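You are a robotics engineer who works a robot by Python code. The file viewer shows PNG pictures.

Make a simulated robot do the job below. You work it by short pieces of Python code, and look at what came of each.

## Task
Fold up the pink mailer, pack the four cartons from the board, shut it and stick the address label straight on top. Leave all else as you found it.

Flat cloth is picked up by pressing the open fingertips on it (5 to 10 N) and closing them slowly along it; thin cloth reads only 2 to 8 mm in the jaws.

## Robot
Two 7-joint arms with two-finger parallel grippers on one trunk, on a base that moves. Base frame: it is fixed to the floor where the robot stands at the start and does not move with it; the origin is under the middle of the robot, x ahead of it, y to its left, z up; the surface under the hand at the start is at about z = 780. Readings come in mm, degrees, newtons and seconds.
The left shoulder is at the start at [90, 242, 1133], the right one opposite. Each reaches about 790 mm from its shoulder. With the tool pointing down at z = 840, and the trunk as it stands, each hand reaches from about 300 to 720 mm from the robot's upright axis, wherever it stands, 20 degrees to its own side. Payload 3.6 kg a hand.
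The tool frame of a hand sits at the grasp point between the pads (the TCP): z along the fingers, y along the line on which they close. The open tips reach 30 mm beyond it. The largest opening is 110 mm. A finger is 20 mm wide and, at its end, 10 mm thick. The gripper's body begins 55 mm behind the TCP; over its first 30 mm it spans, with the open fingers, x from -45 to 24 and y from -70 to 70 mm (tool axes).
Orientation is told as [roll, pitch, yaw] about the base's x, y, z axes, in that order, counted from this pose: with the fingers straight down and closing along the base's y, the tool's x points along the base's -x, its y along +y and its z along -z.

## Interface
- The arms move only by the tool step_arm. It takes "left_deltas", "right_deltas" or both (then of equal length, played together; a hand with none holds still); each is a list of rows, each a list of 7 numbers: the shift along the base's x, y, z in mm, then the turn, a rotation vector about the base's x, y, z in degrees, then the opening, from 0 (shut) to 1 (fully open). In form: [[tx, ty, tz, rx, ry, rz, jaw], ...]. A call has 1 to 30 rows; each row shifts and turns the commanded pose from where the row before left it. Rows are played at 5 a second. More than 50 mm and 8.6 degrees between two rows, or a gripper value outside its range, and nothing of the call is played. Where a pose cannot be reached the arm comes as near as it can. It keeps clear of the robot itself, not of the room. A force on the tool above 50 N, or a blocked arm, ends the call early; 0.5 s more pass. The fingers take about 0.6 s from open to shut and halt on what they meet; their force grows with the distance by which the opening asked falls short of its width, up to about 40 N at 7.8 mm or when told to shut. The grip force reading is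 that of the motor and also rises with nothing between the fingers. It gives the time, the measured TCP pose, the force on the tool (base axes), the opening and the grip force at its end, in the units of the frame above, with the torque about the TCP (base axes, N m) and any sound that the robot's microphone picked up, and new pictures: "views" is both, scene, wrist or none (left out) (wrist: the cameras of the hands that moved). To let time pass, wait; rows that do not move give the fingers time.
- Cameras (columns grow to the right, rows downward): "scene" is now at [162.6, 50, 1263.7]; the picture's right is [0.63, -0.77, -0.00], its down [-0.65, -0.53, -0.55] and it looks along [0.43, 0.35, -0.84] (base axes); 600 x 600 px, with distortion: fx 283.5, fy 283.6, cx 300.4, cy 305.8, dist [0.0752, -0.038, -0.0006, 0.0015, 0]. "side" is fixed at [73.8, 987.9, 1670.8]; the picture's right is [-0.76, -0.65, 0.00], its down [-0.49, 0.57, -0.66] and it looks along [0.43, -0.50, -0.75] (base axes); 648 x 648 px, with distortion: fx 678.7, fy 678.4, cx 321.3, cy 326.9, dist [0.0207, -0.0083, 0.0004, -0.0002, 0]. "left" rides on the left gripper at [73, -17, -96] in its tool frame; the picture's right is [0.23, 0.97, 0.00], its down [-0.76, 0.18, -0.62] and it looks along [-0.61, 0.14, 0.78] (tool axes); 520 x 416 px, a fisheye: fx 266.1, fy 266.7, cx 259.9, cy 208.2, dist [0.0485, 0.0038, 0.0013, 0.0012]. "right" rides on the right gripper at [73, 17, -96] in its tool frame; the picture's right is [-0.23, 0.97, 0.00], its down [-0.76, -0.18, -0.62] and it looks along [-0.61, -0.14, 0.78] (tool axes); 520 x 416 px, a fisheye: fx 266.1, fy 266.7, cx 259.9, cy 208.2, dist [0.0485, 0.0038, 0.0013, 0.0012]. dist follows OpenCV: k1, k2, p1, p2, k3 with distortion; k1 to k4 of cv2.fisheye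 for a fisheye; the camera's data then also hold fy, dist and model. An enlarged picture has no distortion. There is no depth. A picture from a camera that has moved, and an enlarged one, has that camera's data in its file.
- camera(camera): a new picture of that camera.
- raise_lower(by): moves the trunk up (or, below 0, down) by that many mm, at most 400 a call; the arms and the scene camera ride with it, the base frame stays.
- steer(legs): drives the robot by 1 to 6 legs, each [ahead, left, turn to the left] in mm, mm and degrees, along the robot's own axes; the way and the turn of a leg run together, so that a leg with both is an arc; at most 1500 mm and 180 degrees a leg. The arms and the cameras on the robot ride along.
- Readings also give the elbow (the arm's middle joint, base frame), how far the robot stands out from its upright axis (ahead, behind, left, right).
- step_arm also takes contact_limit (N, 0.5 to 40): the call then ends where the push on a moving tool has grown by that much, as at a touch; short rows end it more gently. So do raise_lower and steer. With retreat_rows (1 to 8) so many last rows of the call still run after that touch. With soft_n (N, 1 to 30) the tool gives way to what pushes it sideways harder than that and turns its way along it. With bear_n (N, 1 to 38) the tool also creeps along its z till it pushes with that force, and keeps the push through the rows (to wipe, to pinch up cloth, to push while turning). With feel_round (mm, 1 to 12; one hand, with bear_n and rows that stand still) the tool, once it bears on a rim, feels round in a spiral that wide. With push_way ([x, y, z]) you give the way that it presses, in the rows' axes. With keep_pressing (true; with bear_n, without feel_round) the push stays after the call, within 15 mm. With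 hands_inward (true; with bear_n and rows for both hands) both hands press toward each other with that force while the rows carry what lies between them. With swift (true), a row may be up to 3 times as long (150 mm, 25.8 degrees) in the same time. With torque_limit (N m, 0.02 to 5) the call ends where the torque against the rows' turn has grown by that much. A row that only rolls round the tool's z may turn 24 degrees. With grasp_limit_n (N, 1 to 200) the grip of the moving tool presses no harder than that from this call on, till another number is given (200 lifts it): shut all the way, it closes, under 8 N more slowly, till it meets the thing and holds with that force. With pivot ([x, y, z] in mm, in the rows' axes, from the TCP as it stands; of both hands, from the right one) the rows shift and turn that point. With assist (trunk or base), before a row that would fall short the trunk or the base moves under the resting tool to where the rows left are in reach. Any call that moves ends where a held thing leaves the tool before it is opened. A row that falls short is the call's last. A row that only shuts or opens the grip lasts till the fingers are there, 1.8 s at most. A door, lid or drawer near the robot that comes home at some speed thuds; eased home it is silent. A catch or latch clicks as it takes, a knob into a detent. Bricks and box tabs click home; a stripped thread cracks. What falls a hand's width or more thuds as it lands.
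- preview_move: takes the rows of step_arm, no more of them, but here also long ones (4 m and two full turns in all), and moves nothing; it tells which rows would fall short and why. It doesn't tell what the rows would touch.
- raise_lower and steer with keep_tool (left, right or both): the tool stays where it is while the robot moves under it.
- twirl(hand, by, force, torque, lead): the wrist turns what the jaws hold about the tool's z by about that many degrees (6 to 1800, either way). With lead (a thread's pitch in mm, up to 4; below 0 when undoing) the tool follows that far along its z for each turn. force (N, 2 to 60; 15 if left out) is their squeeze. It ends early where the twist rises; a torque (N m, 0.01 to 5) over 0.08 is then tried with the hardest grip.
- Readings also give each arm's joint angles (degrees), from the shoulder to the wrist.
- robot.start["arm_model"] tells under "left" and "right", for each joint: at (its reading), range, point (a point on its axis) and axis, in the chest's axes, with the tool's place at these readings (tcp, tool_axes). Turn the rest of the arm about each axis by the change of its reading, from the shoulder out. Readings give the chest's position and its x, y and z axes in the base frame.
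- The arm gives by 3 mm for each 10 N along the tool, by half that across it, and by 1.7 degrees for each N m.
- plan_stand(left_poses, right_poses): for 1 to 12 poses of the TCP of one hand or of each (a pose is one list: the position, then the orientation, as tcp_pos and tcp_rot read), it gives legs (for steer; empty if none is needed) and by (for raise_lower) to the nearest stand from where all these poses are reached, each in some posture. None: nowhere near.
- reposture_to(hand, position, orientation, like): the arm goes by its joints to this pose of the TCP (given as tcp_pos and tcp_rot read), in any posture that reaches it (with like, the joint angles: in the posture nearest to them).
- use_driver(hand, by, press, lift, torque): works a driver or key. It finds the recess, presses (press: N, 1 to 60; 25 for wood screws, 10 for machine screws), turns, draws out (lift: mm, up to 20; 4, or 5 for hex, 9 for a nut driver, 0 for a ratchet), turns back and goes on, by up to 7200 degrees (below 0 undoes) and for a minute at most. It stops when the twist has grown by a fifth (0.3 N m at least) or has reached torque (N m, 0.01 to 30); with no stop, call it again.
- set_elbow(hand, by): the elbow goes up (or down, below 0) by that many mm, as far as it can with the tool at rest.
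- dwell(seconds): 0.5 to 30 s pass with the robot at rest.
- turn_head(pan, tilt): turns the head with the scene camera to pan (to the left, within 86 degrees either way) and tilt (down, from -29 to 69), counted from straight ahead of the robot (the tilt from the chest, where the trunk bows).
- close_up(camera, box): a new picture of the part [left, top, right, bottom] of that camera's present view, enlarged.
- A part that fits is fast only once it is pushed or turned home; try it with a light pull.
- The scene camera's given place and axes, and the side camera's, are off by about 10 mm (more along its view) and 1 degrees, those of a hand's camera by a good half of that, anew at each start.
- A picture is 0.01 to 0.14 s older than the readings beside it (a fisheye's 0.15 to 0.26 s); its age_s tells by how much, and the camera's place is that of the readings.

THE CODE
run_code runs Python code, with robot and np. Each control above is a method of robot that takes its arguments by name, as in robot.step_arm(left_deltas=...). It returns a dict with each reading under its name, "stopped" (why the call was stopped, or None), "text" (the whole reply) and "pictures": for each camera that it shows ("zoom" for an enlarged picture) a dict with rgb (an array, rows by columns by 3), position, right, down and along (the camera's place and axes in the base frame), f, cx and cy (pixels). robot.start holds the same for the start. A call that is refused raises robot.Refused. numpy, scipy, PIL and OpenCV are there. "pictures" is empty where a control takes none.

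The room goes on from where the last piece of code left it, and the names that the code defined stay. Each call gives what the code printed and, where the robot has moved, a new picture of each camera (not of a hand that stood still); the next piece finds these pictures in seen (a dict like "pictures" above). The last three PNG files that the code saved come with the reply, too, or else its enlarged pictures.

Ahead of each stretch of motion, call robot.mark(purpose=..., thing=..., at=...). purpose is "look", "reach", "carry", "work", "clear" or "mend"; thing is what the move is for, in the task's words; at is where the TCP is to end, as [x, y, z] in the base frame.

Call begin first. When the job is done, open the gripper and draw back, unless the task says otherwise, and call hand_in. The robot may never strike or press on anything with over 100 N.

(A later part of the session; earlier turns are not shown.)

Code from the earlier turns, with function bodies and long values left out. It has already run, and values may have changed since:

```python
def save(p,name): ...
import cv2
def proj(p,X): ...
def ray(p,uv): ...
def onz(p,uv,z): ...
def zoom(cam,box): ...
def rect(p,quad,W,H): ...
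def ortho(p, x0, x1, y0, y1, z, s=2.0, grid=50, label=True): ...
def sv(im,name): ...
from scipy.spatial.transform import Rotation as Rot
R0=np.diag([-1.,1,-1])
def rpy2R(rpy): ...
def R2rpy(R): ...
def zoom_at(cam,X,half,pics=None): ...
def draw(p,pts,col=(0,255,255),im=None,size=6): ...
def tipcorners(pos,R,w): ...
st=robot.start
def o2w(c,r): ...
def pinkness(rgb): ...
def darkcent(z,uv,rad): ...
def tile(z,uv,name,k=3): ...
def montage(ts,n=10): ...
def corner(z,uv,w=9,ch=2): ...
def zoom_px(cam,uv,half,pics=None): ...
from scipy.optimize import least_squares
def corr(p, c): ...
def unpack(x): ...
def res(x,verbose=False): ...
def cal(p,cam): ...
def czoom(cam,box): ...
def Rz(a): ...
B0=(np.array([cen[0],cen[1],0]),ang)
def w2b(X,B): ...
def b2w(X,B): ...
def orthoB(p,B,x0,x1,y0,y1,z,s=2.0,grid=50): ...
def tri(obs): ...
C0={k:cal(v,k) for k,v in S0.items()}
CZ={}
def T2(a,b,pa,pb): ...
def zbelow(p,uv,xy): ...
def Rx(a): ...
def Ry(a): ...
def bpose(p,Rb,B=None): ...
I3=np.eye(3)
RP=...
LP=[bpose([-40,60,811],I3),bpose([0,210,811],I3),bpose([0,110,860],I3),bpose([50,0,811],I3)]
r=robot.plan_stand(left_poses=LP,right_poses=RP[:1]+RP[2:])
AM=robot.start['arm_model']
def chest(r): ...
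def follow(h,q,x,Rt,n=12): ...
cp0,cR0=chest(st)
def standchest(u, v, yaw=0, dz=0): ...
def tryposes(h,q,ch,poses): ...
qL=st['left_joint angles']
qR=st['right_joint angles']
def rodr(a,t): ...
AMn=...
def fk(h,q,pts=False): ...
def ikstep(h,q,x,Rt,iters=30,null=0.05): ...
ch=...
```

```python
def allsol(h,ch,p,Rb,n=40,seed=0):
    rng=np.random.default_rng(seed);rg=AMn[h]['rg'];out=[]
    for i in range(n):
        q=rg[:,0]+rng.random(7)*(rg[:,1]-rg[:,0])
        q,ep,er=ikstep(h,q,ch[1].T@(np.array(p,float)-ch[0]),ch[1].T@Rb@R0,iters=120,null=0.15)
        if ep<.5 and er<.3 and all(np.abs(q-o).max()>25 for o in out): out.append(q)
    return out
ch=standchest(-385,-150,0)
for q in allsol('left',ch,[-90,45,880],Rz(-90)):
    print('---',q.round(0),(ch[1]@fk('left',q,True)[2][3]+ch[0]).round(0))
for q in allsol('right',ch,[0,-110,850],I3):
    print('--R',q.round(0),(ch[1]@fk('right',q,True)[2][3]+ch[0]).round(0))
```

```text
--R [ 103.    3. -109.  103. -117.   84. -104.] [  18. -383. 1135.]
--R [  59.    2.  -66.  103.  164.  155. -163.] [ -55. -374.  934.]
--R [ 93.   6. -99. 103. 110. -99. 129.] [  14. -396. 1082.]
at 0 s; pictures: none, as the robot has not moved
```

```python
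for su,sv_ in [(-385,-150),(-420,-100),(-450,-50)]:
    ch=standchest(su,sv_,0);print(su,sv_)
    for q in allsol('left',ch,[-90,45,811],Rz(-90),n=25):
        print('---',q.round(0),(ch[1]@fk('left',q,True)[2][3]+ch[0]).round(0))
ch=standchest(-385,-150,0)
for q0 in ([100,30,-105,120,-120,85,-190+20],[100,30,-105,120,110,-99,40]):
    q0,ep,er=ikstep('left',q0,ch[1].T@(np.array([-90,45,860.])-ch[0]),ch[1].T@Rz(-90)@R0,iters=100);print(q0,ep,er)
    tryposes('left',q0,ch,[('front',[-90,45,811],Rz(-90)),('over',[-45,45,845],Ry(30)@Rz(-90)),('tuck',[292,60,811],Rz(-90)),('tuckup',[72,60,1060],Rz(-90)),('tuckover',[-50,60,1030],Rz(-90)),('side',[0,210,811],I3),('hold',[0,40,811],I3)])
```

```text
-385 -150
--- [  76.   55.  -99.  142. -154.  102.  149.] [-113.  330. 1044.]
--- [  61.   55.  -82.  142.   93. -113.   32.] [-138.  331. 1006.]
--- [-63. 143.  36. 142.  77. -63.  37.] [ -38.  264. 1183.]
-420 -100
--- [  80.   43.  -98.  133. -149.  103.  151.] [-100.  332. 1039.]
--- [ 124.   16. -147.  133. -122.   46. -167.] [ -41.  214. 1231.]
--- [  72.   43.  -90.  133.   97. -110.   36.] [-114.  333. 1012.]
-450 -50
--- [  82.   32.  -97.  124. -145.  103.  152.] [ -97.  332. 1038.]
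--- [ 125.    6. -144.  124. -107.   41. -172.] [ -65.  210. 1238.]
--- [  77.   32.  -92.  124.   99. -109.   37.] [-107.  334. 1017.]
[ 131.1    26.69 -147.    144.   -121.66   53.61 -172.  ] 15.293392139933665 2.688167668954341
left front [ 120.   33. -147.  143. -138.   59. -172.] 1.7 0.6 elbow [ -31.  248. 1196.]
left over [ 127.   23. -147.  137. -108.   47. -172.] 50.8 23.8 elbow [ -21.  199. 1240.]
left tuck [ 113.   21. -147.   85. -129.   28. -172.] 44.2 33.4 elbow [   1.  187. 1169.]
left tuckup [ 164.   25. -147.  138. -106.   48. -172.] 64.1 29.4 elbow [-143.  210. 1381.]
left tuckover [ 163.   18. -147.  144.  -94.   45. -172.] 70.1 19.5 elbow [-132.  175. 1388.]
left side [ 104.   75. -121.  121. -127.   78. -153.] 0.0 0.0 elbow [-192.  388. 1125.]
left hold [  96.   47. -112.  125. -133.   85. -123.] 0.0 0.0 elbow [ -66.  303. 1102.]
[ 118.     44.83 -131.4   144.     95.79  -74.91   28.92] 8.31817935063678 2.139949457948395
left front [  86.   53. -109.  142.   88.  -95.   32.] 0.0 0.0 elbow [ -98.  326. 1069.]
left over [  90.   47. -101.  115.  137. -106.   11.] 0.0 0.0 elbow [ -66.  300. 1083.]
left tuck [ 88.   1. -78.  10. 104. -94. -54.] 0.4 0.0 elbow [  10.   71. 1066.]
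left tuckup [ 112.   -4.  -88.    2.  164. -164.  -10.] 164.4 17.8 elbow [   9.   42. 1190.]
left tuckover [ 104.   -6.  -89.    2.  164. -164.   -7.] 273.8 25.6 elbow [  11.   28. 1148.]
left side [  78.   21.  -60.    2.  118. -133.   28.] 137.9 36.3 elbow [ -14.  180. 1028.]
left hold [  78.   -8.  -56.    2.  103. -136.   62.] 147.4 38.6 elbow [  -9.   22. 1027.]
at 0 s; pictures: none, as the robot has not moved
```

```python
ZT=782.8
def Hm(R=np.eye(3),t=(0,0,0)):
    M=np.eye(4);M[:3,:3]=R;M[:3,3]=t;return M
def hinge(p,axis,a):
    R=Rot.from_rotvec(np.array(axis,float)*np.radians(a)).as_matrix();p=np.array([p[0],p[1],ZT-0.4]);return Hm(R,p-R@p)
def blank(A):
    g=lambda k:A.get(k,0.)
    out={}
    def add(n,M,poly): 
        P_=np.array([[u,v,ZT,1] for u,v in poly]);out[n]=(P_@M.T)[:,:3]
    add('base',np.eye(4),[(-71.2,-115.3),(71.7,-115.3),(71.7,115.3),(-71.2,115.3)])
    MF=hinge((-71.2,0),(0,1,0),g('F'));MB=hinge((71.7,0),(0,-1,0),g('B'))
    ML=MB@hinge((141,0),(0,-1,0),g('L'));MT=ML@hinge((279.5,0),(0,-1,0),g('T'))
    add('F',MF,[(-71.2,-112.4),(-71.2,112.4),(-139.2,112.4),(-139.2,10.5),(-129,0),(-139.2,-10.5),(-139.2,-112.4)])
    add('B',MB,[(71.7,-112.4),(141,-112.4),(141,112.4),(71.7,112.4)])
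    add('L',ML,[(141,-104.7),(279.8,-104.7),(279.8,104.7),(141,104.7)])
    add('T',MT,[(279.5,-100),(323,-100),(336,-94.5),(342,-81),(342,81),(336,94.5),(323,100),(279.5,100)])
    for s,n in((1,'l'),(-1,'r')):
        ax=(s,0,0)
        add('eF'+n,MF@hinge((0,112*s),ax,g('eF'+n)),[(-74.2,112*s),(-74.2,175.5*s),(-78,179.3*s),(-121.9,179.3*s),(-134.8,154.5*s),(-137.3,112*s)])
        add('eB'+n,MB@hinge((0,112*s),ax,g('eB'+n)),[(75,112*s),(75,175.5*s),(78.8,179.3*s),(122.5,179.3*s),(135.4,154.4*s),(138,112*s)])
        add('d'+n,ML@hinge((0,104.3*s),ax,g('d'+n)),[(143.5,104.3*s),(146,117*s),(155,131*s),(166,143*s),(182,154.5*s),(202,164*s),(251.8,164*s),(273,104.3*s)])
        M1=hinge((0,115.3*s),ax,g('S'+n));M2=M1@hinge((0,184.5*s),ax,g('M'+n));M3=M2@hinge((0,190.8*s),ax,g('I'+n))
        add('S'+n,M1,[(-72.4,115.3*s),(73.2,115.3*s),(73.2,185*s),(-72.4,185*s)])
        add('M'+n,M2,[(-68.5,184.5*s),(69.2,184.5*s),(69.2,190.8*s),(-68.5,190.8*s)])
        add('I'+n,M3,[(-68.5,190.8*s),(69.2,190.8*s),(65.9,257.8*s),(51.5,257.8*s),(49,261*s),(26,261*s),(23.5,257.8*s),(-23.5,257.8*s),(-26,261*s),(-49,261*s),(-51.5,257.8*s),(-65.3,257.8*s)])
    return out
def overlay(p,A,B,im=None,only=None,col=(0,255,255)):
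    if im is None: im=np.ascontiguousarray(np.asarray(p['rgb']).astype(np.uint8))
    for n,poly in blank(A).items():
        if only and n not in only: continue
        W=b2w(poly,B)
        for i in range(len(W)):
            seg=W[i]+np.linspace(0,1,8)[:,None]*(W[(i+1)%len(W)]-W[i])
            if ((seg-p['position'])@p['along']).min()<5: continue
            cv2.polylines(im,[np.round(proj(p,seg)*16).clip(-1e6,1e6).astype(np.int32)],False,col,1,cv2.LINE_AA,4)
    return im
def handboxes(h,w):
    cy=-17 if h=='left' else 17
    bx={'rail':((-24,-60,-74),(24,60,-55)),'body':((-45,-56,-125),(30,56,-66)),'wrist':((-46,-46,-235),(46,46,-120)),'cam':((58,cy-22,-135),(105,cy+22,-82))}
    for s,n in((1,'+'),(-1,'-')):
        ys=sorted((s*w/2,s*(w/2+10)));bx['tip'+n]=((-10,ys[0],8),(10,ys[1],30))
        ys=sorted((s*w/2,s*(w/2+15)));bx['fin'+n]=((-11,ys[0],-44),(11,ys[1],8))
        bx['brk'+n]=((-14,ys[0],-70),(14,ys[1],-44))
    return bx
from matplotlib.path import Path as MPath
def panelpts(A,step=4):
    out={}
    for n,poly in blank(A).items():
        e1=poly[1]-poly[0];e1/=np.linalg.norm(e1);nn=np.cross(e1,poly[-1]-poly[0]);nn/=np.linalg.norm(nn);e2=np.cross(nn,e1)
        q=np.stack([(poly-poly[0])@e1,(poly-poly[0])@e2],1)
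        gx,gy=np.meshgrid(np.arange(q[:,0].min(),q[:,0].max(),step),np.arange(q[:,1].min(),q[:,1].max(),step));G=np.stack([gx.ravel(),gy.ravel()],1)
        G=G[MPath(q).contains_points(G)]
        E=np.vstack([poly[i]+np.linspace(0,1,int(np.linalg.norm(poly[(i+1)%len(poly)]-poly[i])/2)+2)[:,None]*(poly[(i+1)%len(poly)]-poly[i]) for i in range(len(poly))])
        out[n]=np.vstack([poly[0]+G[:,:1]*e1+G[:,1:]*e2,E])
    return out
def clear(h,p,Rb,w,PP,thr=8,skip=()):
    R=Rb@R0;res_=[]
    for n,Q in PP.items():
        if n in skip: continue
        T=(Q-np.array(p,float))@R
        for bn,(lo,hi) in handboxes(h,w).items():
            lo=np.array(lo);hi=np.array(hi);d=np.maximum(lo-T,T-hi)
            dist=(np.linalg.norm(np.maximum(d,0),axis=1)+np.minimum(d.max(1),0)).min()
            if dist<thr:res_.append((n,bn,round(float(dist),1)))
    return res_
ch=standchest(-425,-40,0)
qn,ep,er=ikstep('left',[85,40,-100,125,100,-105,35],ch[1].T@(np.array([-90,30,940.])-ch[0]),ch[1].T@Rz(-90)@R0,iters=100);print(qn,ep,er)
tryposes('left',qn,ch,[('front',[-90,30,811],Rz(-90)),('over',[-45,30,845],Ry(30)@Rz(-90)),('dust',[222,125,811],Rz(-90)),('dustup',[72,125,985],Rz(-90)),('dustover',[40,125,975],Rz(-90)),('ear',[-80,190,830],Rx(45)),('side',[0,210,811],I3),('hold',[0,40,811],I3)])
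tryposes('right',qR,ch,[('pre',[0,-140,940],Ry(-10)),('hold',[0,-140,811],Ry(-10)),('ear',[-80,-190,830],Rx(-45)),('ear',[80,-190,830],Rx(-45)),('side',[0,-210,811],I3),('hold',[0,-40,811],I3),('lip',[-110,-470,830],I3)])
print(Ry(-10)@R0[:,2],Rx(45)@R0[:,2])
```

```text
Traceback (most recent call last):
  File "code19", line 46, in <module>
    from matplotlib.path import Path as MPath
ModuleNotFoundError: No module named 'matplotlib'
at 0 s; pictures: none, as the robot has not moved
```

```python
def panelpts(A,step=4):
    out={}
    for n,poly in blank(A).items():
        e1=poly[1]-poly[0];e1=e1/np.linalg.norm(e1);nn=np.cross(e1,poly[-1]-poly[0]);nn/=np.linalg.norm(nn);e2=np.cross(nn,e1)
        q=np.stack([(poly-poly[0])@e1,(poly-poly[0])@e2],1).astype(np.float32)
        gx,gy=np.meshgrid(np.arange(q[:,0].min(),q[:,0].max(),step),np.arange(q[:,1].min(),q[:,1].max(),step));G=np.stack([gx.ravel(),gy.ravel()],1)
        G=G[[cv2.pointPolygonTest(q,(float(a),float(b)),False)>=0 for a,b in G]]
        E=np.vstack([poly[i]+np.linspace(0,1,int(np.linalg.norm(poly[(i+1)%len(poly)]-poly[i])/2)+2)[:,None]*(poly[(i+1)%len(poly)]-poly[i]) for i in range(len(poly))])
        out[n]=np.vstack([poly[0]+G[:,:1]*e1+G[:,1:]*e2,E])
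    return out
def clear(h,p,Rb,w,PP,thr=8,skip=()):
    R=Rb@R0;res_=[]
    for n,Q in PP.items():
        if n in skip: continue
        T=(Q-np.array(p,float))@R
        for bn,(lo,hi) in handboxes(h,w).items():
            lo=np.array(lo);hi=np.array(hi);d=np.maximum(lo-T,T-hi)
            dist=(np.linalg.norm(np.maximum(d,0),axis=1)+np.minimum(d.max(1),0)).min()
            if dist<thr:res_.append((n,bn,round(float(dist),1)))
    return res_
ch=standchest(-425,-40,0)
qn,ep,er=ikstep('left',[85,40,-100,125,100,-105,35],ch[1].T@(np.array([-90,30,940.])-ch[0]),ch[1].T@Rz(-90)@R0,iters=100);print(qn,ep,er)
tryposes('left',qn,ch,[('front',[-90,30,811],Rz(-90)),('over',[-45,30,845],Ry(30)@Rz(-90)),('dust',[222,125,811],Rz(-90)),('dustup',[72,125,985],Rz(-90)),('dustover',[40,125,975],Rz(-90)),('ear',[-80,190,830],Rx(-45)),('side',[0,210,811],I3),('hold',[0,40,811],I3)])
tryposes('right',qR,ch,[('pre',[0,-140,940],Ry(-10)),('hold',[0,-140,811],Ry(-10)),('ear',[-80,-190,830],Rx(45)),('ear',[80,-190,830],Rx(45)),('side',[0,-210,811],I3),('hold',[0,-40,811],I3),('lip',[-110,-470,830],I3)])
print(Ry(-10)@R0[:,2],Rx(45)@R0[:,2])
```

```text
[ 105.77   26.39  -95.06  131.64  122.94 -102.62   47.02] 2.8421709430404007e-13 2.2082121295820128e-14
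left front [  85.   26. -102.  125.   98. -100.   43.] 0.0 0.0 elbow [ -57.  314. 1046.]
left over [  87.   23.  -95.   97.  140. -109.   19.] 0.0 0.0 elbow [ -47.  298. 1059.]
left dust [ 84.  13. -79.  44. 104. -99. -29.] 0.0 0.0 elbow [ -38.  245. 1046.]
left dustup [ 105.   39.  -88.  104.  132. -115.   13.] 0.0 0.0 elbow [ -74.  374. 1154.]
left dustover [ 108.   41.  -93.  112.  131. -109.   15.] 0.0 0.0 elbow [ -84.  387. 1164.]
left ear [ 68.  80. -91. 125. 123. -46.  32.] 0.0 0.0 elbow [-268.  505. 1090.]
left side [ 82.  57. -93. 118. 100. -93.  91.] 0.0 0.0 elbow [-151.  447. 1069.]
left hold [  84.   27.  -95.  109.  102. -100.  114.] 0.0 0.0 elbow [ -59.  320. 1044.]
right pre [ 114.   32. -105.  124. -123.   92. -115.] 0.0 0.0 elbow [ -61. -421. 1190.]
right hold [ 102.   27. -118.  118. -137.   79. -105.] 0.0 0.0 elbow [ -46. -401. 1122.]
right ear [  80.   68. -104.  129.  -97.   36. -143.] 0.0 0.0 elbow [-205. -560. 1075.]
right ear [  75.   50.  -84.   94.  -83.   58. -170.] 0.0 0.0 elbow [-136. -503. 1037.]
right side [  98.   41. -112.  116. -128.   83. -126.] 0.0 0.0 elbow [ -84. -466. 1107.]
right hold [  97.   10. -110.   99. -122.   84. -113.] 0.0 0.0 elbow [ -25. -310. 1101.]
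right lip [  94.   97. -108.  128. -129.   83. -170.] 0.0 0.0 elbow [-348. -594. 1127.]
[ 0.17  0.   -0.98] [ 0.    0.71 -0.71]
at 0 s; pictures: none, as the robot has not moved
```

```python
print('seat',w2b(onz(C0['scene'],[(70,333),(40,342),(10,290)],450),B0))
last=dict(robot.start)
def upd(r):
    for k,v in r.items():
        if k not in('pictures',): last[k]=v
    return r
def pose(h): return np.array(last[h+'_tcp_pos'],float),rpy2R(last[h+'_tcp_rot'])
def poseB(h,B=None):
    B=B or BX;p,R=pose(h);return w2b(p,B),Rz(B[1]).T@R@R0.T
BX=B0
def smooth(t): return t*t*(3-2*t)
def curve(pts,n,ease=True,rad=25):
    # polyline with rounded corners, sampled at n eased steps; returns points and fractional index
    pts=[np.array(p,float) for p in pts];D=[pts[0]];I=[0.]
    for i in range(1,len(pts)-1):
        a,b,c=pts[i-1:i+2];la,lc=np.linalg.norm(b-a),np.linalg.norm(c-b);r_=min(rad,la*.5,lc*.5)
        p0=b+(a-b)*r_/la;p2=b+(c-b)*r_/lc
        for t in np.linspace(0,1,11):
            D.append((1-t)**2*p0+2*t*(1-t)*b+t*t*p2);I.append((i-r_/la)*(1-t)+(i+r_/lc)*t)
    D.append(pts[-1]);I.append(len(pts)-1.)
    D=np.array(D);s=np.r_[0,np.cumsum(np.linalg.norm(np.diff(D,axis=0),axis=1)+1e-6)]
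    t=np.arange(1,n+1)/n;t=(0.5*t+0.5*smooth(t)) if ease else t
    return np.stack([np.interp(t*s[-1],s,D[:,k]) for k in range(3)],1),np.interp(t*s[-1],s,I)
def slerp(Ra,Rb,t): return Rot.from_rotvec(Rot.from_matrix(Rb@Ra.T).as_rotvec()*t).as_matrix()@Ra
def path(h,wps,n=None,speed=35,rad=25,start=None,ease=True):
    # wps: list of (pos,Rb,width) in the box frame -> list of poses per row
    p0,Rb0=poseB(h);w0=JAW[h]
    W=[start or (p0,Rb0,w0)]+[(np.array(p,float),R,w) for p,R,w in wps]
    L=sum(np.linalg.norm(W[i+1][0]-W[i][0]) for i in range(len(W)-1))
    n0=n or max(2,int(np.ceil(L/speed)))
    while True:
        P_,I=curve([w[0] for w in W],n0,ease,rad);out=[]
        for p,i in zip(P_,I):
            k=min(int(i),len(W)-2);t=i-k
            out.append((p,slerp(W[k][1],W[k+1][1],t),W[k][2]*(1-t)+W[k+1][2]*t))
        seq=[W[0]]+out
        if n0>=90 or all(np.linalg.norm(a[0]-b[0])<48 and np.degrees(Rot.from_matrix(b[1]@a[1].T).magnitude())<8.3 for a,b in zip(seq,seq[1:])): return out
        n0+=1
def rows(h,poses,start=None):
    p,R=start[:2] if start else poseB(h);out=[];Q=Rz(BX[1])
    for pp,RR,w in poses:
        out.append([float(x) for x in list(Q@(np.array(pp,float)-p))+list(Q@Rot.from_matrix(RR@R.T).as_rotvec(degrees=True))+[np.clip(w/110,0,1)]]);p,R=np.array(pp,float),RR
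    return out
JAW={'left':110.,'right':110.}
def show(hs=('left','right')):
    for h in hs:
        p,R=poseB(h);Q=Rz(BX[1])
        print(h,'pos',p.round(1),'rpy',Rot.from_matrix(R).as_euler('xyz',degrees=True).round(1),'F',(Q.T@np.array(last[h+'_ft_force'])).round(1),'T',(Q.T@np.array(last[h+'_wrist_torque'])).round(2),'w',last[h+'_width'],'g',last[h+'_grasp_force'],'q',np.round(last[h+'_joint angles']))
def go(left=None,right=None,quiet=False,**kw):
    d={}
    if left is not None: d['left_deltas']=rows('left',left)
    if right is not None: d['right_deltas']=rows('right',right)
    n=max(len(v) for v in d.values())
    for k,v in d.items():
        while len(v)<n: v.append([0,0,0,0,0,0,v[-1][6]])
    for i in range(0,n,30):
        r=upd(robot.step_arm(**{k:v[i:i+30] for k,v in d.items()},**kw))
        if r['stopped']: break
    for h,ps in(('left',left),('right',right)):
        if ps is not None: JAW[h]=ps[-1][2]
    extra=[l for l in r['text'].split('\n') if not l.startswith(('left_','right_','time_s','trunk travel','robot x','stands out','chest ','head pan'))]
    if not quiet: print('t',r['time_s'],'stopped',r['stopped'],extra);show([h for h,ps in(('left',left),('right',right)) if ps is not None])
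    return r
def pv(left=None,right=None):
    d={}
    if left is not None: d['left_deltas']=rows('left',left)[:30]
    if right is not None: d['right_deltas']=rows('right',right)[:30]
    n=max(len(v) for v in d.values())
    for k,v in d.items():
        while len(v)<n: v.append([0,0,0,0,0,0,v[-1][6]])
    print('preview',n,robot.preview_move(**d)['text'])
def mark(purpose,thing,p): robot.mark(purpose=purpose,thing=thing,at=[float(x) for x in b2w(np.array(p,float),BX)])
# hands' places relative to the robot, as they will stand over the blank after the drive
BX=(np.array([425.,40,0]),0.)
pr=path('right',[([0,-140,935],Ry(-10),110)]);pv(right=pr)
```

```text
seat [[-177.66  512.61  450.  ]
 [-242.6   561.11  450.  ]
 [-177.12  828.17  450.  ]]
preview 5 every row is in reach
at 0 s; pictures: scene, side
```

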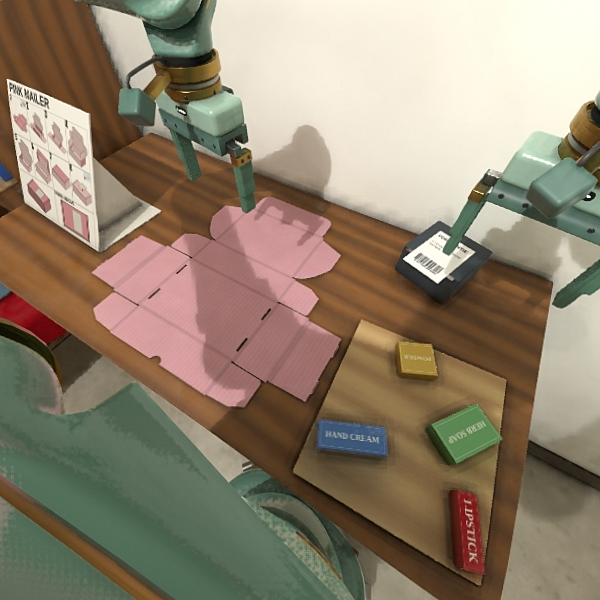

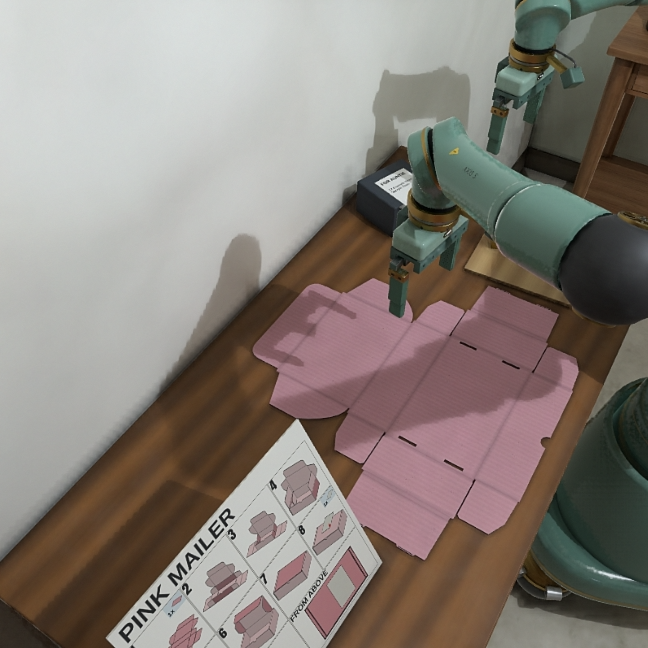

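```python
for s in np.linspace(0,1,9):
    q=np.array(qL)*(1-s)+qn*s;x,R,P_,A_=fk('left',q,True)
    print((cR0@x+cp0).round(0),(cR0@R)[:,2].round(2),'elbow',(cR0@P_[3]+cp0).round(0))
```

```text
[ 407.  391. 1007.] [ 0. -0. -1.] elbow [ 156.  518. 1267.]
[386. 403. 982.] [ 0.02 -0.13 -0.99] elbow [ 121.  543. 1216.]
[378. 377. 952.] [ 0.02 -0.28 -0.96] elbow [ 114.  554. 1155.]
[381. 323. 931.] [-0.01 -0.41 -0.91] elbow [ 135.  550. 1098.]
[386. 253. 925.] [-0.07 -0.48 -0.87] elbow [ 181.  532. 1058.]
[382. 180. 931.] [-0.14 -0.48 -0.87] elbow [ 240.  501. 1043.]
[367. 119. 941.] [-0.17 -0.39 -0.9 ] elbow [ 301.  460. 1056.]
[347.  81. 944.] [-0.13 -0.22 -0.97] elbow [ 351.  410. 1096.]
[335.  70. 940.] [-0.  0. -1.] elbow [ 381.  355. 1154.]
at 0 s; pictures: none, as the robot has not moved
```

```python
mark('reach','pink mailer',[0,-140,935])
go(right=pr)
mark('reach','pink mailer',[-90,30,940])
r=upd(robot.reposture_to(hand='left',position=[335,70,940],orientation=[0,0,-90],like=[float(x) for x in qn]));print(r['stopped']);show()
BX=B0
mark('reach','pink mailer',[-90,30,940])
r=upd(robot.steer(legs=[[-80,288,8.5]]));print(r['text'])
show()
r=upd(robot.turn_head(pan=3,tilt=56))
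```

```text
t 1.5 stopped None ["right joints allow a turn about the tool's z of: [320.0, -60.0]"]
right pos [  -0.9 -141.9  935.5] rpy [  0.1 -10.3   0.1] F [-0.6 -0.5 -0.3] T [ 0.02  0.02 -0.01] w 109.9 g 0.1 q [ 105.   33.  -96.  125. -132.  102. -120.]
None
left pos [-89.5  29.5 940. ] rpy [  0.1   0.1 -89.8] F [0.3 0.7 0.1] T [-0.01  0.03  0.01] w 109.9 g 0.1 q [ 106.   26.  -95.  132.  123. -102.   47.]
right pos [  -1.2 -142.1  935.5] rpy [ -0.  -10.2   0.1] F [ 0.  -1.   0.8] T [0.   0.02 0.01] w 109.9 g 0.1 q [ 104.   33.  -96.  124. -133.  103. -120.]
time_s: 7.6
left_tcp_pos: [220.5, 399.4, 939.6]
left_tcp_rot: [-0.1, 0.1, -81.2]
left_ft_force: [-0.1, -0.4, 0.1]
left_wrist_torque: [0.02, 0.02, -0.02]
left_width: 109.9
left_grasp_force: 0.1
left_joint angles: [105.9, 26.4, -95.4, 131.6, 122.8, -102.2, 47.1]
left_elbow: [225.1, 687.2, 1155.6]
right_tcp_pos: [333.4, 243.0, 935.0]
right_tcp_rot: [0.0, -10.3, 8.6]
right_ft_force: [1.1, 1.4, 0.2]
right_wrist_torque: [-0.02, -0.02, 0.01]
right_width: 109.9
right_grasp_force: 0.2
right_joint angles: [104.2, 33.4, -95.8, 124.4, -132.8, 103.1, -120.5]
right_elbow: [319.0, -52.6, 1144.2]
trunk travel left (down, up): [-252.0, 512.0]
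robot x, y, heading: [-98.4, 285.4, 8.5]
stands out: [458.0, 310.0, 416.0, 451.0]
chest position: [-32.1, 290.3, 1138.1]
chest axes: [[0.9701, 0.1452, -0.1947], [-0.1481, 0.989, -0.0005], [0.1925, 0.0294, 0.9809]]
head pan, tilt: [39.2, 56.6]
left pos [-88.6  29.3 939.6] rpy [ -0.1   0.1 -89.6] F [-0.2 -0.4  0.1] T [ 0.02  0.02 -0.02] w 109.9 g 0.1 q [ 106.   26.  -95.  132.  123. -102.   47.]
right pos [   0.1 -142.   935. ] rpy [  0.  -10.3   0.2] F [1.3 1.2 0.2] T [-0.02 -0.02  0.01] w 109.9 g 0.2 q [ 104.   33.  -96.  124. -133.  103. -120.]
at 9 s; pictures: scene, right, left, side
```

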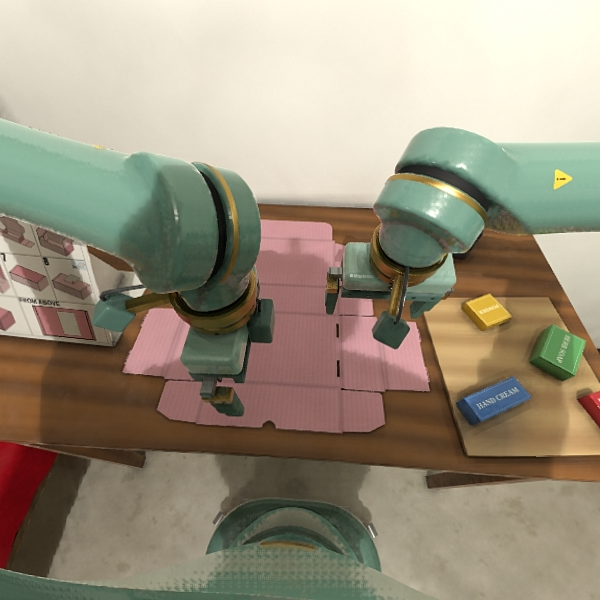

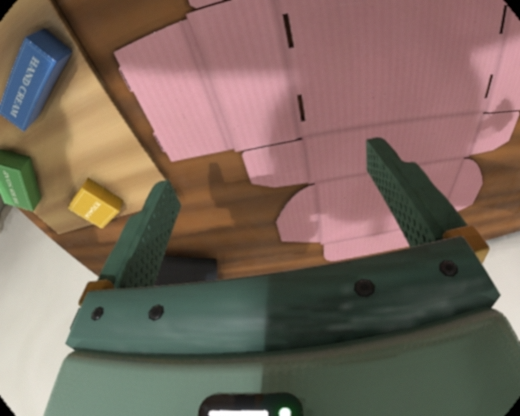

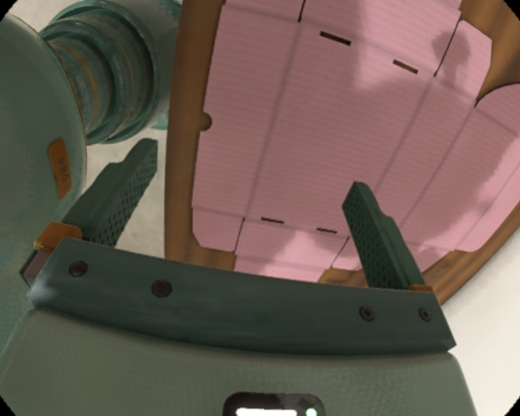

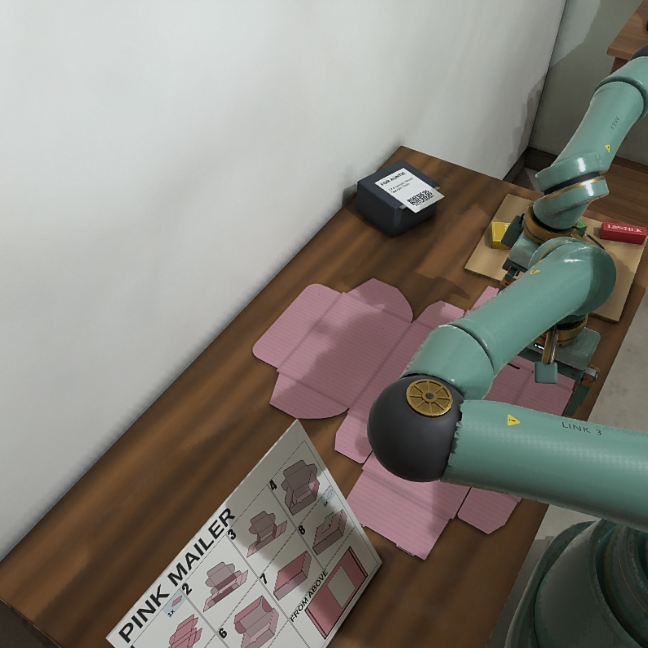

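```python
S1={k:cal(v,k) for k,v in seen.items()}
a=czoom('scene',[110,210,440,450]);b=czoom('left',[150,0,450,300]);c=czoom('right',[100,0,400,260])
sv(overlay(a,{},B0),'a.png');sv(np.hstack([overlay(b,{},B0),overlay(c,{},B0)]),'b.png')
CZ['disp_sd2']=czoom('side',[345,143,453,251]);CZ['cart_sc2']=czoom('scene',[445,285,600,440]);CZ['cart_sd2']=czoom('side',[480,170,648,290]);CZ['cart_r2']=czoom('right',[0,20,160,240])
save(CZ['disp_sd2'],'c.png')
```

```text
at 9 s; pictures: a.png, b.png, c.png
```

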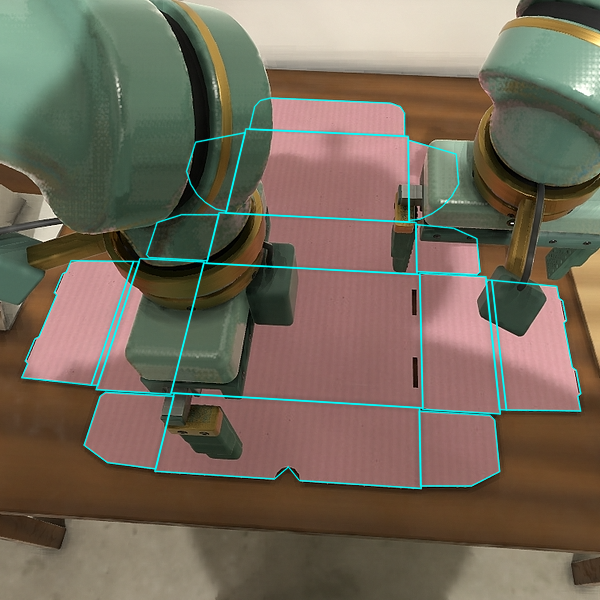

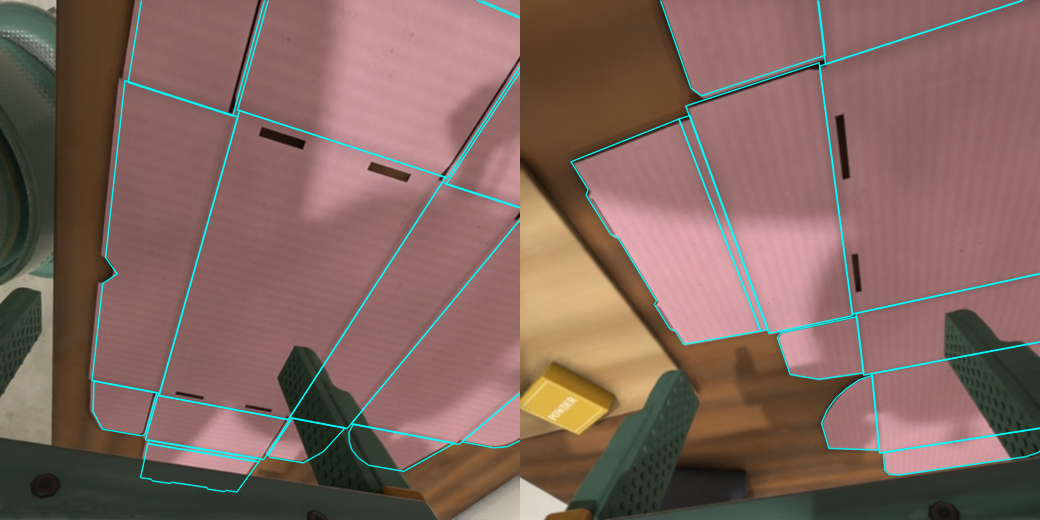

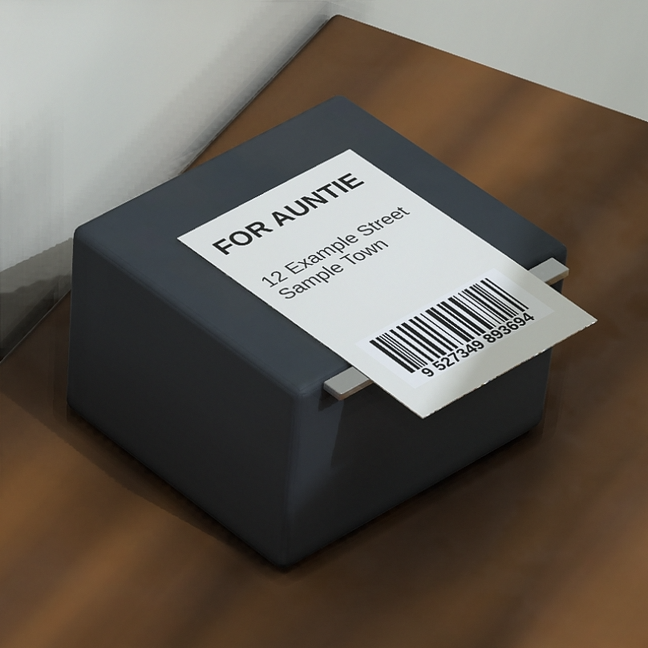

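```python
RF=Ry(-1.5)@Rz(-90)
mark('reach','pink mailer',[-90,30,813])
go(left=path('left',[([-90,30,819],RF,110)],n=6),right=path('right',[([-2,-140,819],Ry(-10),110)],n=6))
mark('work','pink mailer',[-2,-140,813])
p,R=poseB('right')
go(right=[(p,R,110)]*6,bear_n=18,keep_pressing=True,push_way=[0,0,-1])
mark('reach','pink mailer',[-90,30,812])
p,R=poseB('left')
go(left=[(p+[0,0,-2*i],RF,110) for i in range(1,7)],contact_limit=2)
```

```text
t 11.4 stopped None ["left joints allow a turn about the tool's z of: [220.0, -120.0]", "right joints allow a turn about the tool's z of: [300.0, -90.0]"]
left pos [-90.3  31.7 818.3] rpy [  1.3   0.  -89.9] F [ 0.6 -0.1 -0.8] T [0.01 0.02 0.01] w 109.9 g 0.0 q [  88.   26. -104.  128.   97.  -99.   45.]
right pos [  -2.3 -138.8  820.5] rpy [  0.  -10.3   0.2] F [-0.3  0.1  0.6] T [-0.01 -0.01 -0.05] w 109.9 g 0.1 q [  92.   31. -105.  119. -146.   93. -114.]
t 12.8 stopped None ["right joints allow a turn about the tool's z of: [300.0, -90.0]"]
right pos [  -3.2 -138.4  813.2] rpy [-0.1 -9.8  0.2] F [-0.8 -3.5 17. ] T [-0.04  0.14 -0.04] w 109.9 g 0.1 q [  91.   31. -105.  118. -145.   92. -114.]
t 14.4 stopped stopped in row 6 (left hand): the force on the tool changed by as much as was asked; the commanded pose now lies on the row's line, as far along as the tool got ["left joints allow a turn about the tool's z of: [220.0, -120.0]", "stopped in row 6 (left hand): the force on the tool changed by as much as was asked; the commanded pose now lies on the row's line, as far along as the tool got"]
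left pos [-91.1  31.  810.9] rpy [  1.8   0.1 -90. ] F [-0.1 -0.3  1.3] T [-0.01  0.01  0.  ] w 109.9 g 0.1 q [  87.   26. -104.  127.   96.  -99.   45.]
at 14 s; pictures: scene, right, left, side
```

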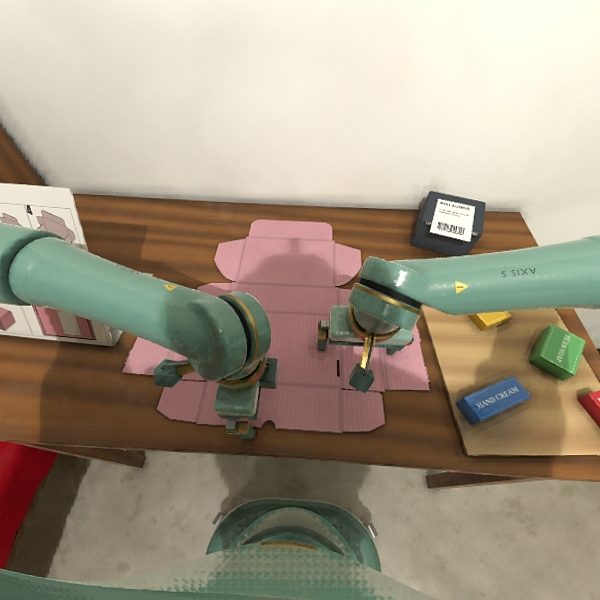

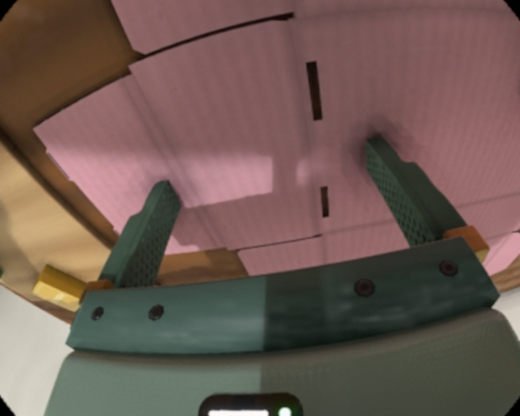

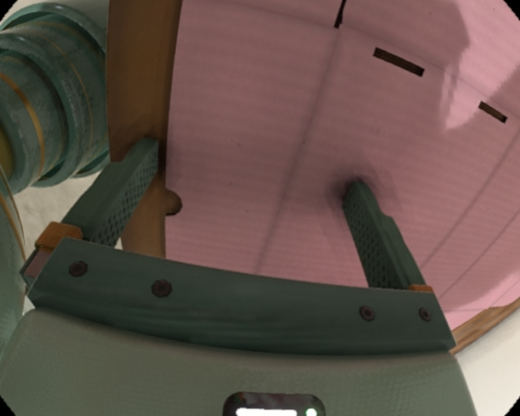

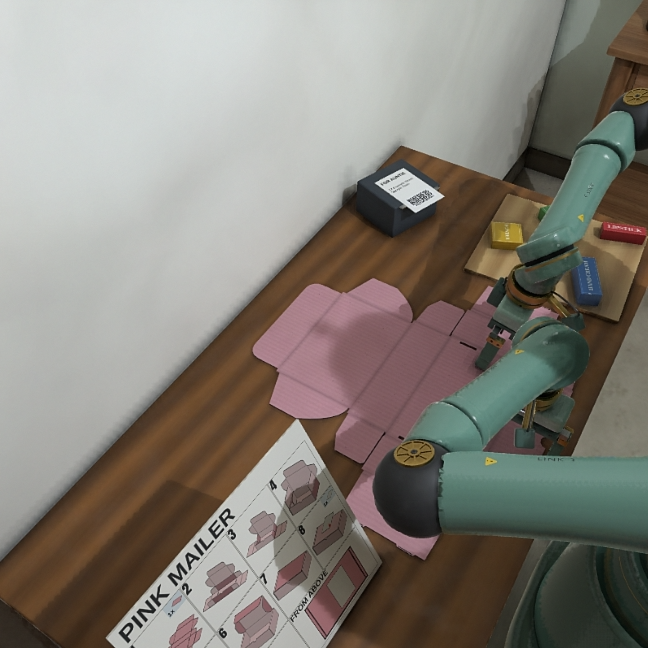

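```python
r=upd(robot.dwell(seconds=1));show()
a=czoom('left',[110,110,210,210]);b=czoom('left',[310,150,410,250])
sv(np.hstack([a['rgb'],b['rgb']]).astype(np.uint8),'a.png')
c=czoom('scene',[200,380,300,480]);save(c,'b.png')
```

```text
left pos [-91.1  31.  811. ] rpy [  1.8   0.1 -90. ] F [-0.1 -0.1 -0.7] T [ 0.01  0.03 -0.01] w 109.9 g 0.1 q [  87.   26. -104.  127.   95.  -99.   45.]
right pos [  -3.2 -138.3  813.2] rpy [-0.1 -9.9  0.2] F [-1.3 -3.6 16.4] T [-0.08  0.08  0.01] w 109.9 g 0.1 q [  91.   31. -105.  118. -145.   92. -114.]
at 15 s; pictures: scene, side, a.png, b.png
```

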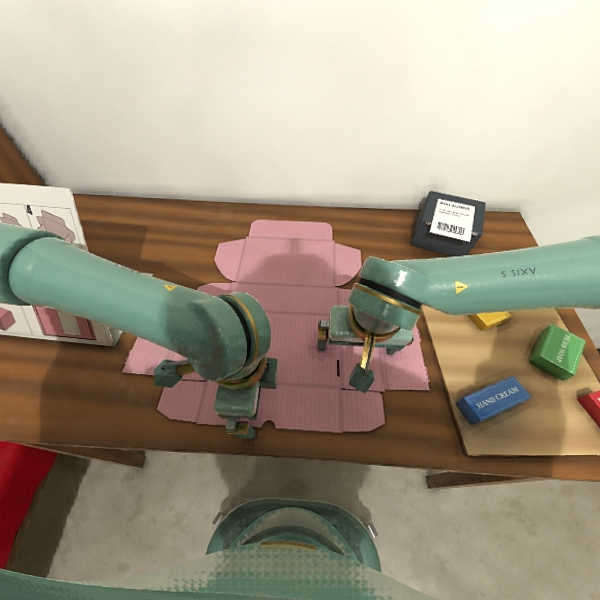

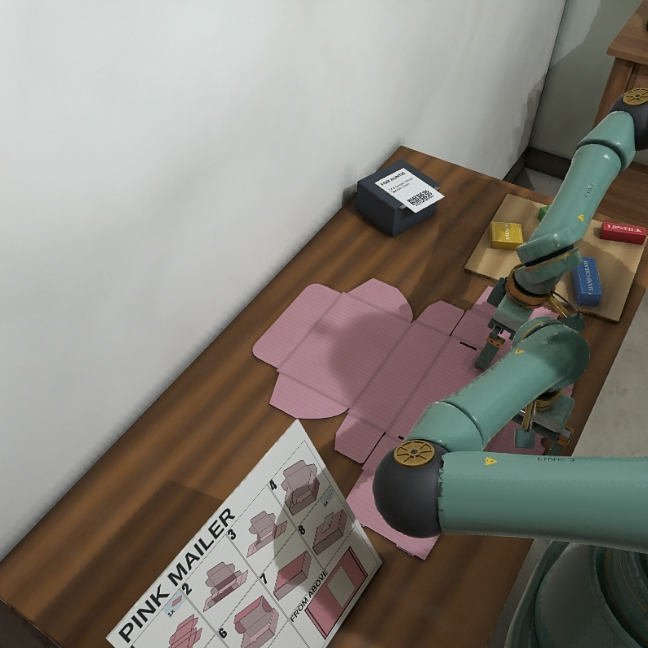

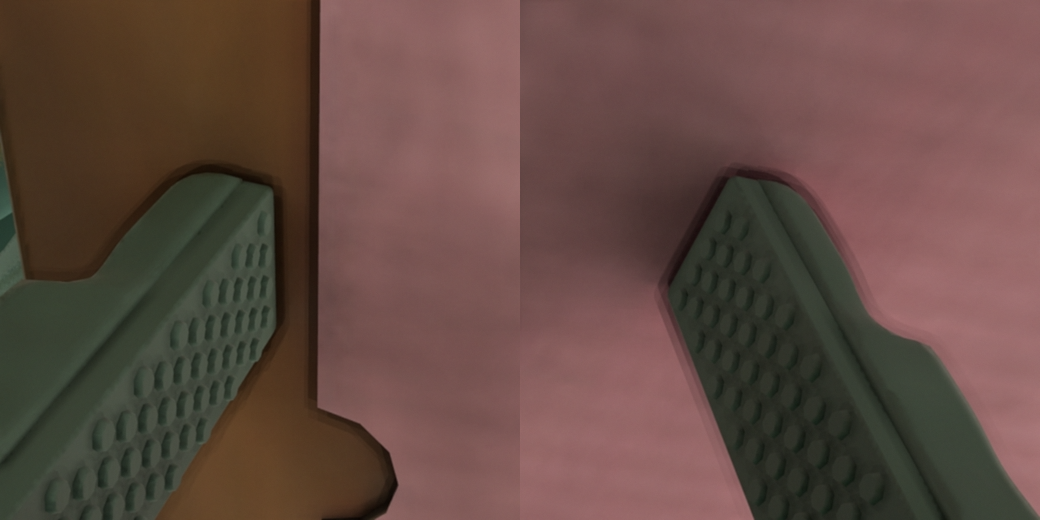

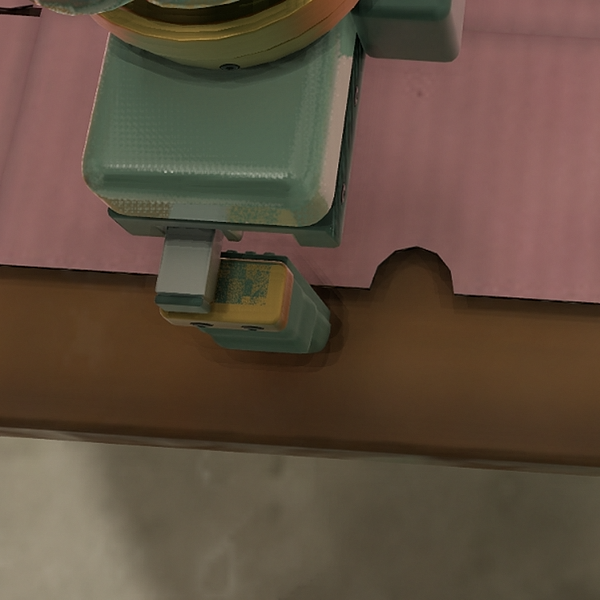

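```python
mark('work','pink mailer',[-91,31,810.3])
p,R=poseB('left')
r=go(left=[(p+[0,0,-0.7],R,110)]+[(p+[0,0,-0.7],R,75)]*6,grasp_limit_n=4)
a=czoom('left',[110,110,210,210]);b=czoom('left',[290,150,390,250])
sv(np.hstack([a['rgb'],b['rgb']]).astype(np.uint8),'a.png')
```

```text
t 21.7 stopped None ["left joints allow a turn about the tool's z of: [220.0, -120.0]"]
left pos [-93.9  31.3 812.1] rpy [  1.2   0.3 -90.3] F [-6.1  4.3  1.7] T [ 0.1   0.12 -0.18] w 88.3 g 3.7 q [  87.   26. -104.  127.   96.  -99.   44.]
at 22 s; pictures: scene, left, side, a.png
```

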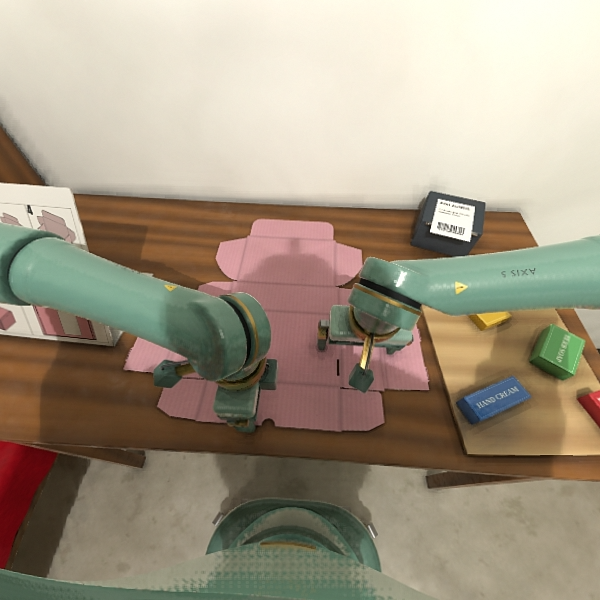

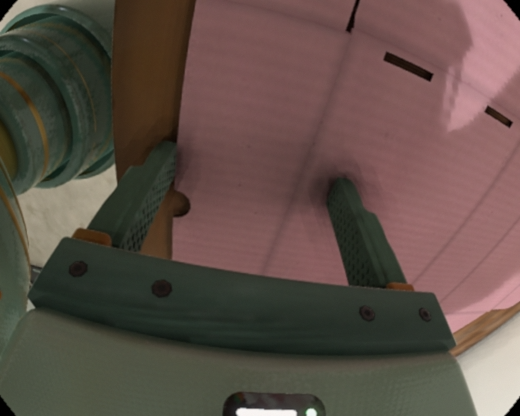

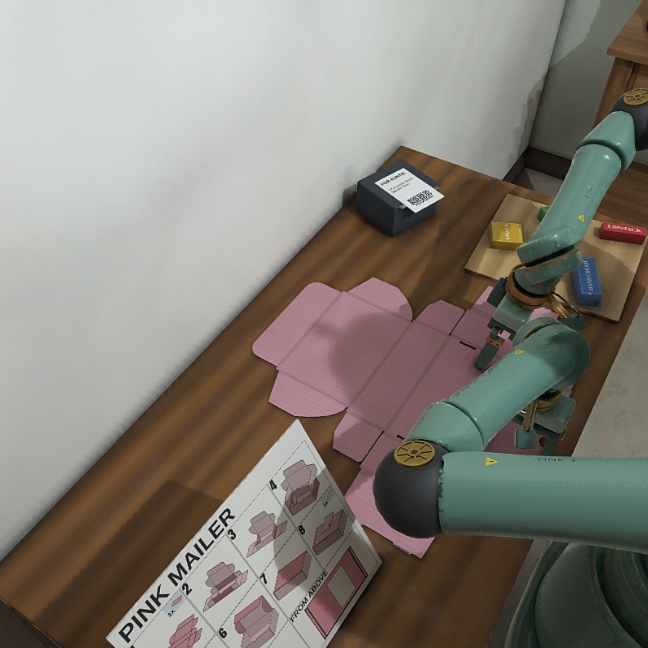

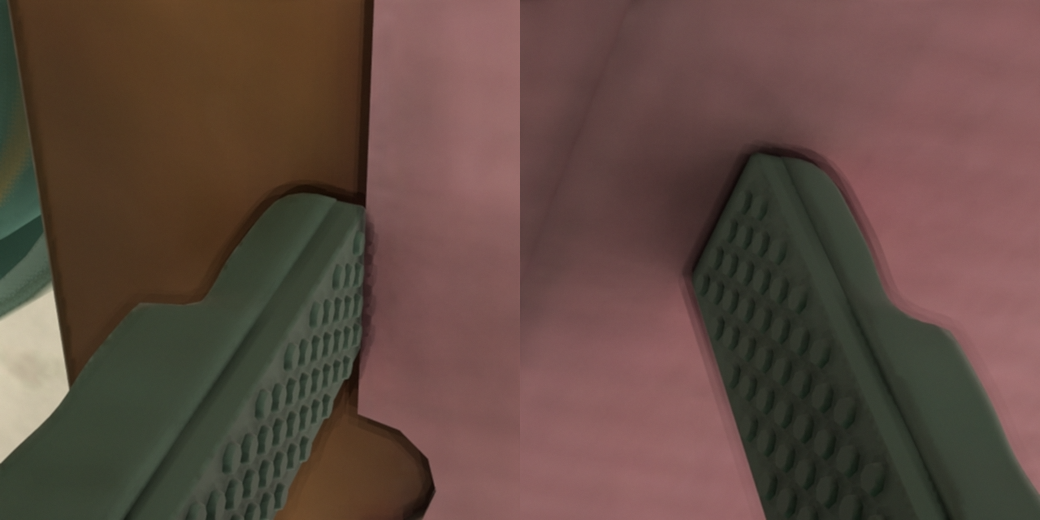

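```python
show(['right'])
def fitB(picks,A,B,free=('u','v','a'),verbose=True):
    # picks: (pic,uv,panel,vertex) or (pic,uv,None,(u,v,z))
    def unp(x):
        d=dict(zip(free,x));A2=dict(A)
        for k in free:
            if k not in('u','v','a','z'):A2[k]=A.get(k,0)+d[k]
        return A2,(B[0]+Rz(B[1])@np.array([d.get('u',0),d.get('v',0),d.get('z',0)]),B[1]+d.get('a',0))
    def rs(x):
        A2,B2=unp(x);G=blank(A2);o=[]
        for p,uv,n,i in picks:
            X=b2w(G[n][i] if n else np.array(i,float),B2);d=X-p['position'];r_=ray(p,uv)[0];o+=list(d-(d@r_)*r_)
        return np.array(o+list(x*0.003))
    s=least_squares(rs,np.zeros(len(free)),loss='soft_l1');A2,B2=unp(s.x)
    if verbose:print('fit',{k:round(float(v),1) for k,v in A2.items()},'d',dict(zip(free,s.x.round(2))),'res',np.linalg.norm(s.fun[:3*len(picks)].reshape(-1,3),axis=1).round(1))
    return A2,B2
HALF={'scene':50,'side':54,'left':44,'right':44}
def cams(*ns): return {n:cal(robot.camera(camera=n)['pictures'][n],n) for n in ns}
def czoom_at(cam,X,pics,half=None): return cal(zoom_at(cam,X,half or HALF[cam],pics),cam)
def autopick(lst,A,B,pics,w=(25,12,7)):
    G=blank(A);out=[];ts=[]
    for cam,n,i in lst:
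        X=b2w(G[n][i] if n else np.array(i,float),B);z=czoom_at(cam,X,pics);u=proj(z,X)[0]
        if n is None: u=darkcent(z,u,100 if cam in('scene','side') else 150)
        else:
            for ww in w:u=corner(z,u,ww)
        out.append((z,u,n,i));ts.append(tile(z,u,'%s %s%s'%(cam[:2],n,i if n else ''),1 if n else .6))
    return out,ts
PC=cams('scene','side')
pk,ts=autopick([('side','dl',6),('side','L',2),('side','dr',6),('side','L',1),('side','Il',11),('scene','Ir',11),('scene','Ir',2),('scene','Il',11),('scene','eFr',3),('scene','eFl',3)],{},B0,PC)
sv(montage(ts),'a.png')
A1,B1=fitB(pk,{},B0)
```

```text
right pos [  -2.6 -138.2  813.2] rpy [  0.  -10.3  -0.1] F [ 2.2 -3.2 18. ] T [-0.07  0.02 -0.14] w 109.9 g 0.0 q [  91.   31. -105.  118. -146.   92. -114.]
fit {} d {'u': np.float64(2.0), 'v': np.float64(-0.24), 'a': np.float64(-0.58)} res [0.4 3.7 0.7 4.9 0.1 0.2 3.4 0.1 0.4 0. ]
at 26 s; pictures: a.png
```

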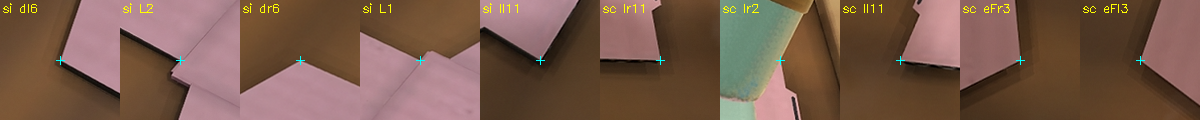

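```python
BX=B1
p,R=poseB('left');pF0=p.copy();RFl=R
def arcF(t): return pF0+np.array([68*(1-np.cos(np.radians(t))),0,68*np.sin(np.radians(t))])
mark('work','pink mailer front wall',arcF(60))
r=go(left=[(arcF(t),R,75) for t in (1.5,4,8,13,19,25,30)],grasp_limit_n=3)
a=czoom('left',[110,90,250,230]);save(a,'a.png')
```

```text
t 27.5 stopped None ["left joints allow a turn about the tool's z of: [220.0, -130.0]"]
left pos [-84.   31.2 844.3] rpy [  1.8  -0.2 -89.5] F [ 0.4 -0.4 -0.8] T [-0.01  0.02 -0.01] w 75.7 g 0.0 q [  92.   27. -102.  128.  102. -100.   44.]
at 27 s; pictures: scene, left, side, a.png
```

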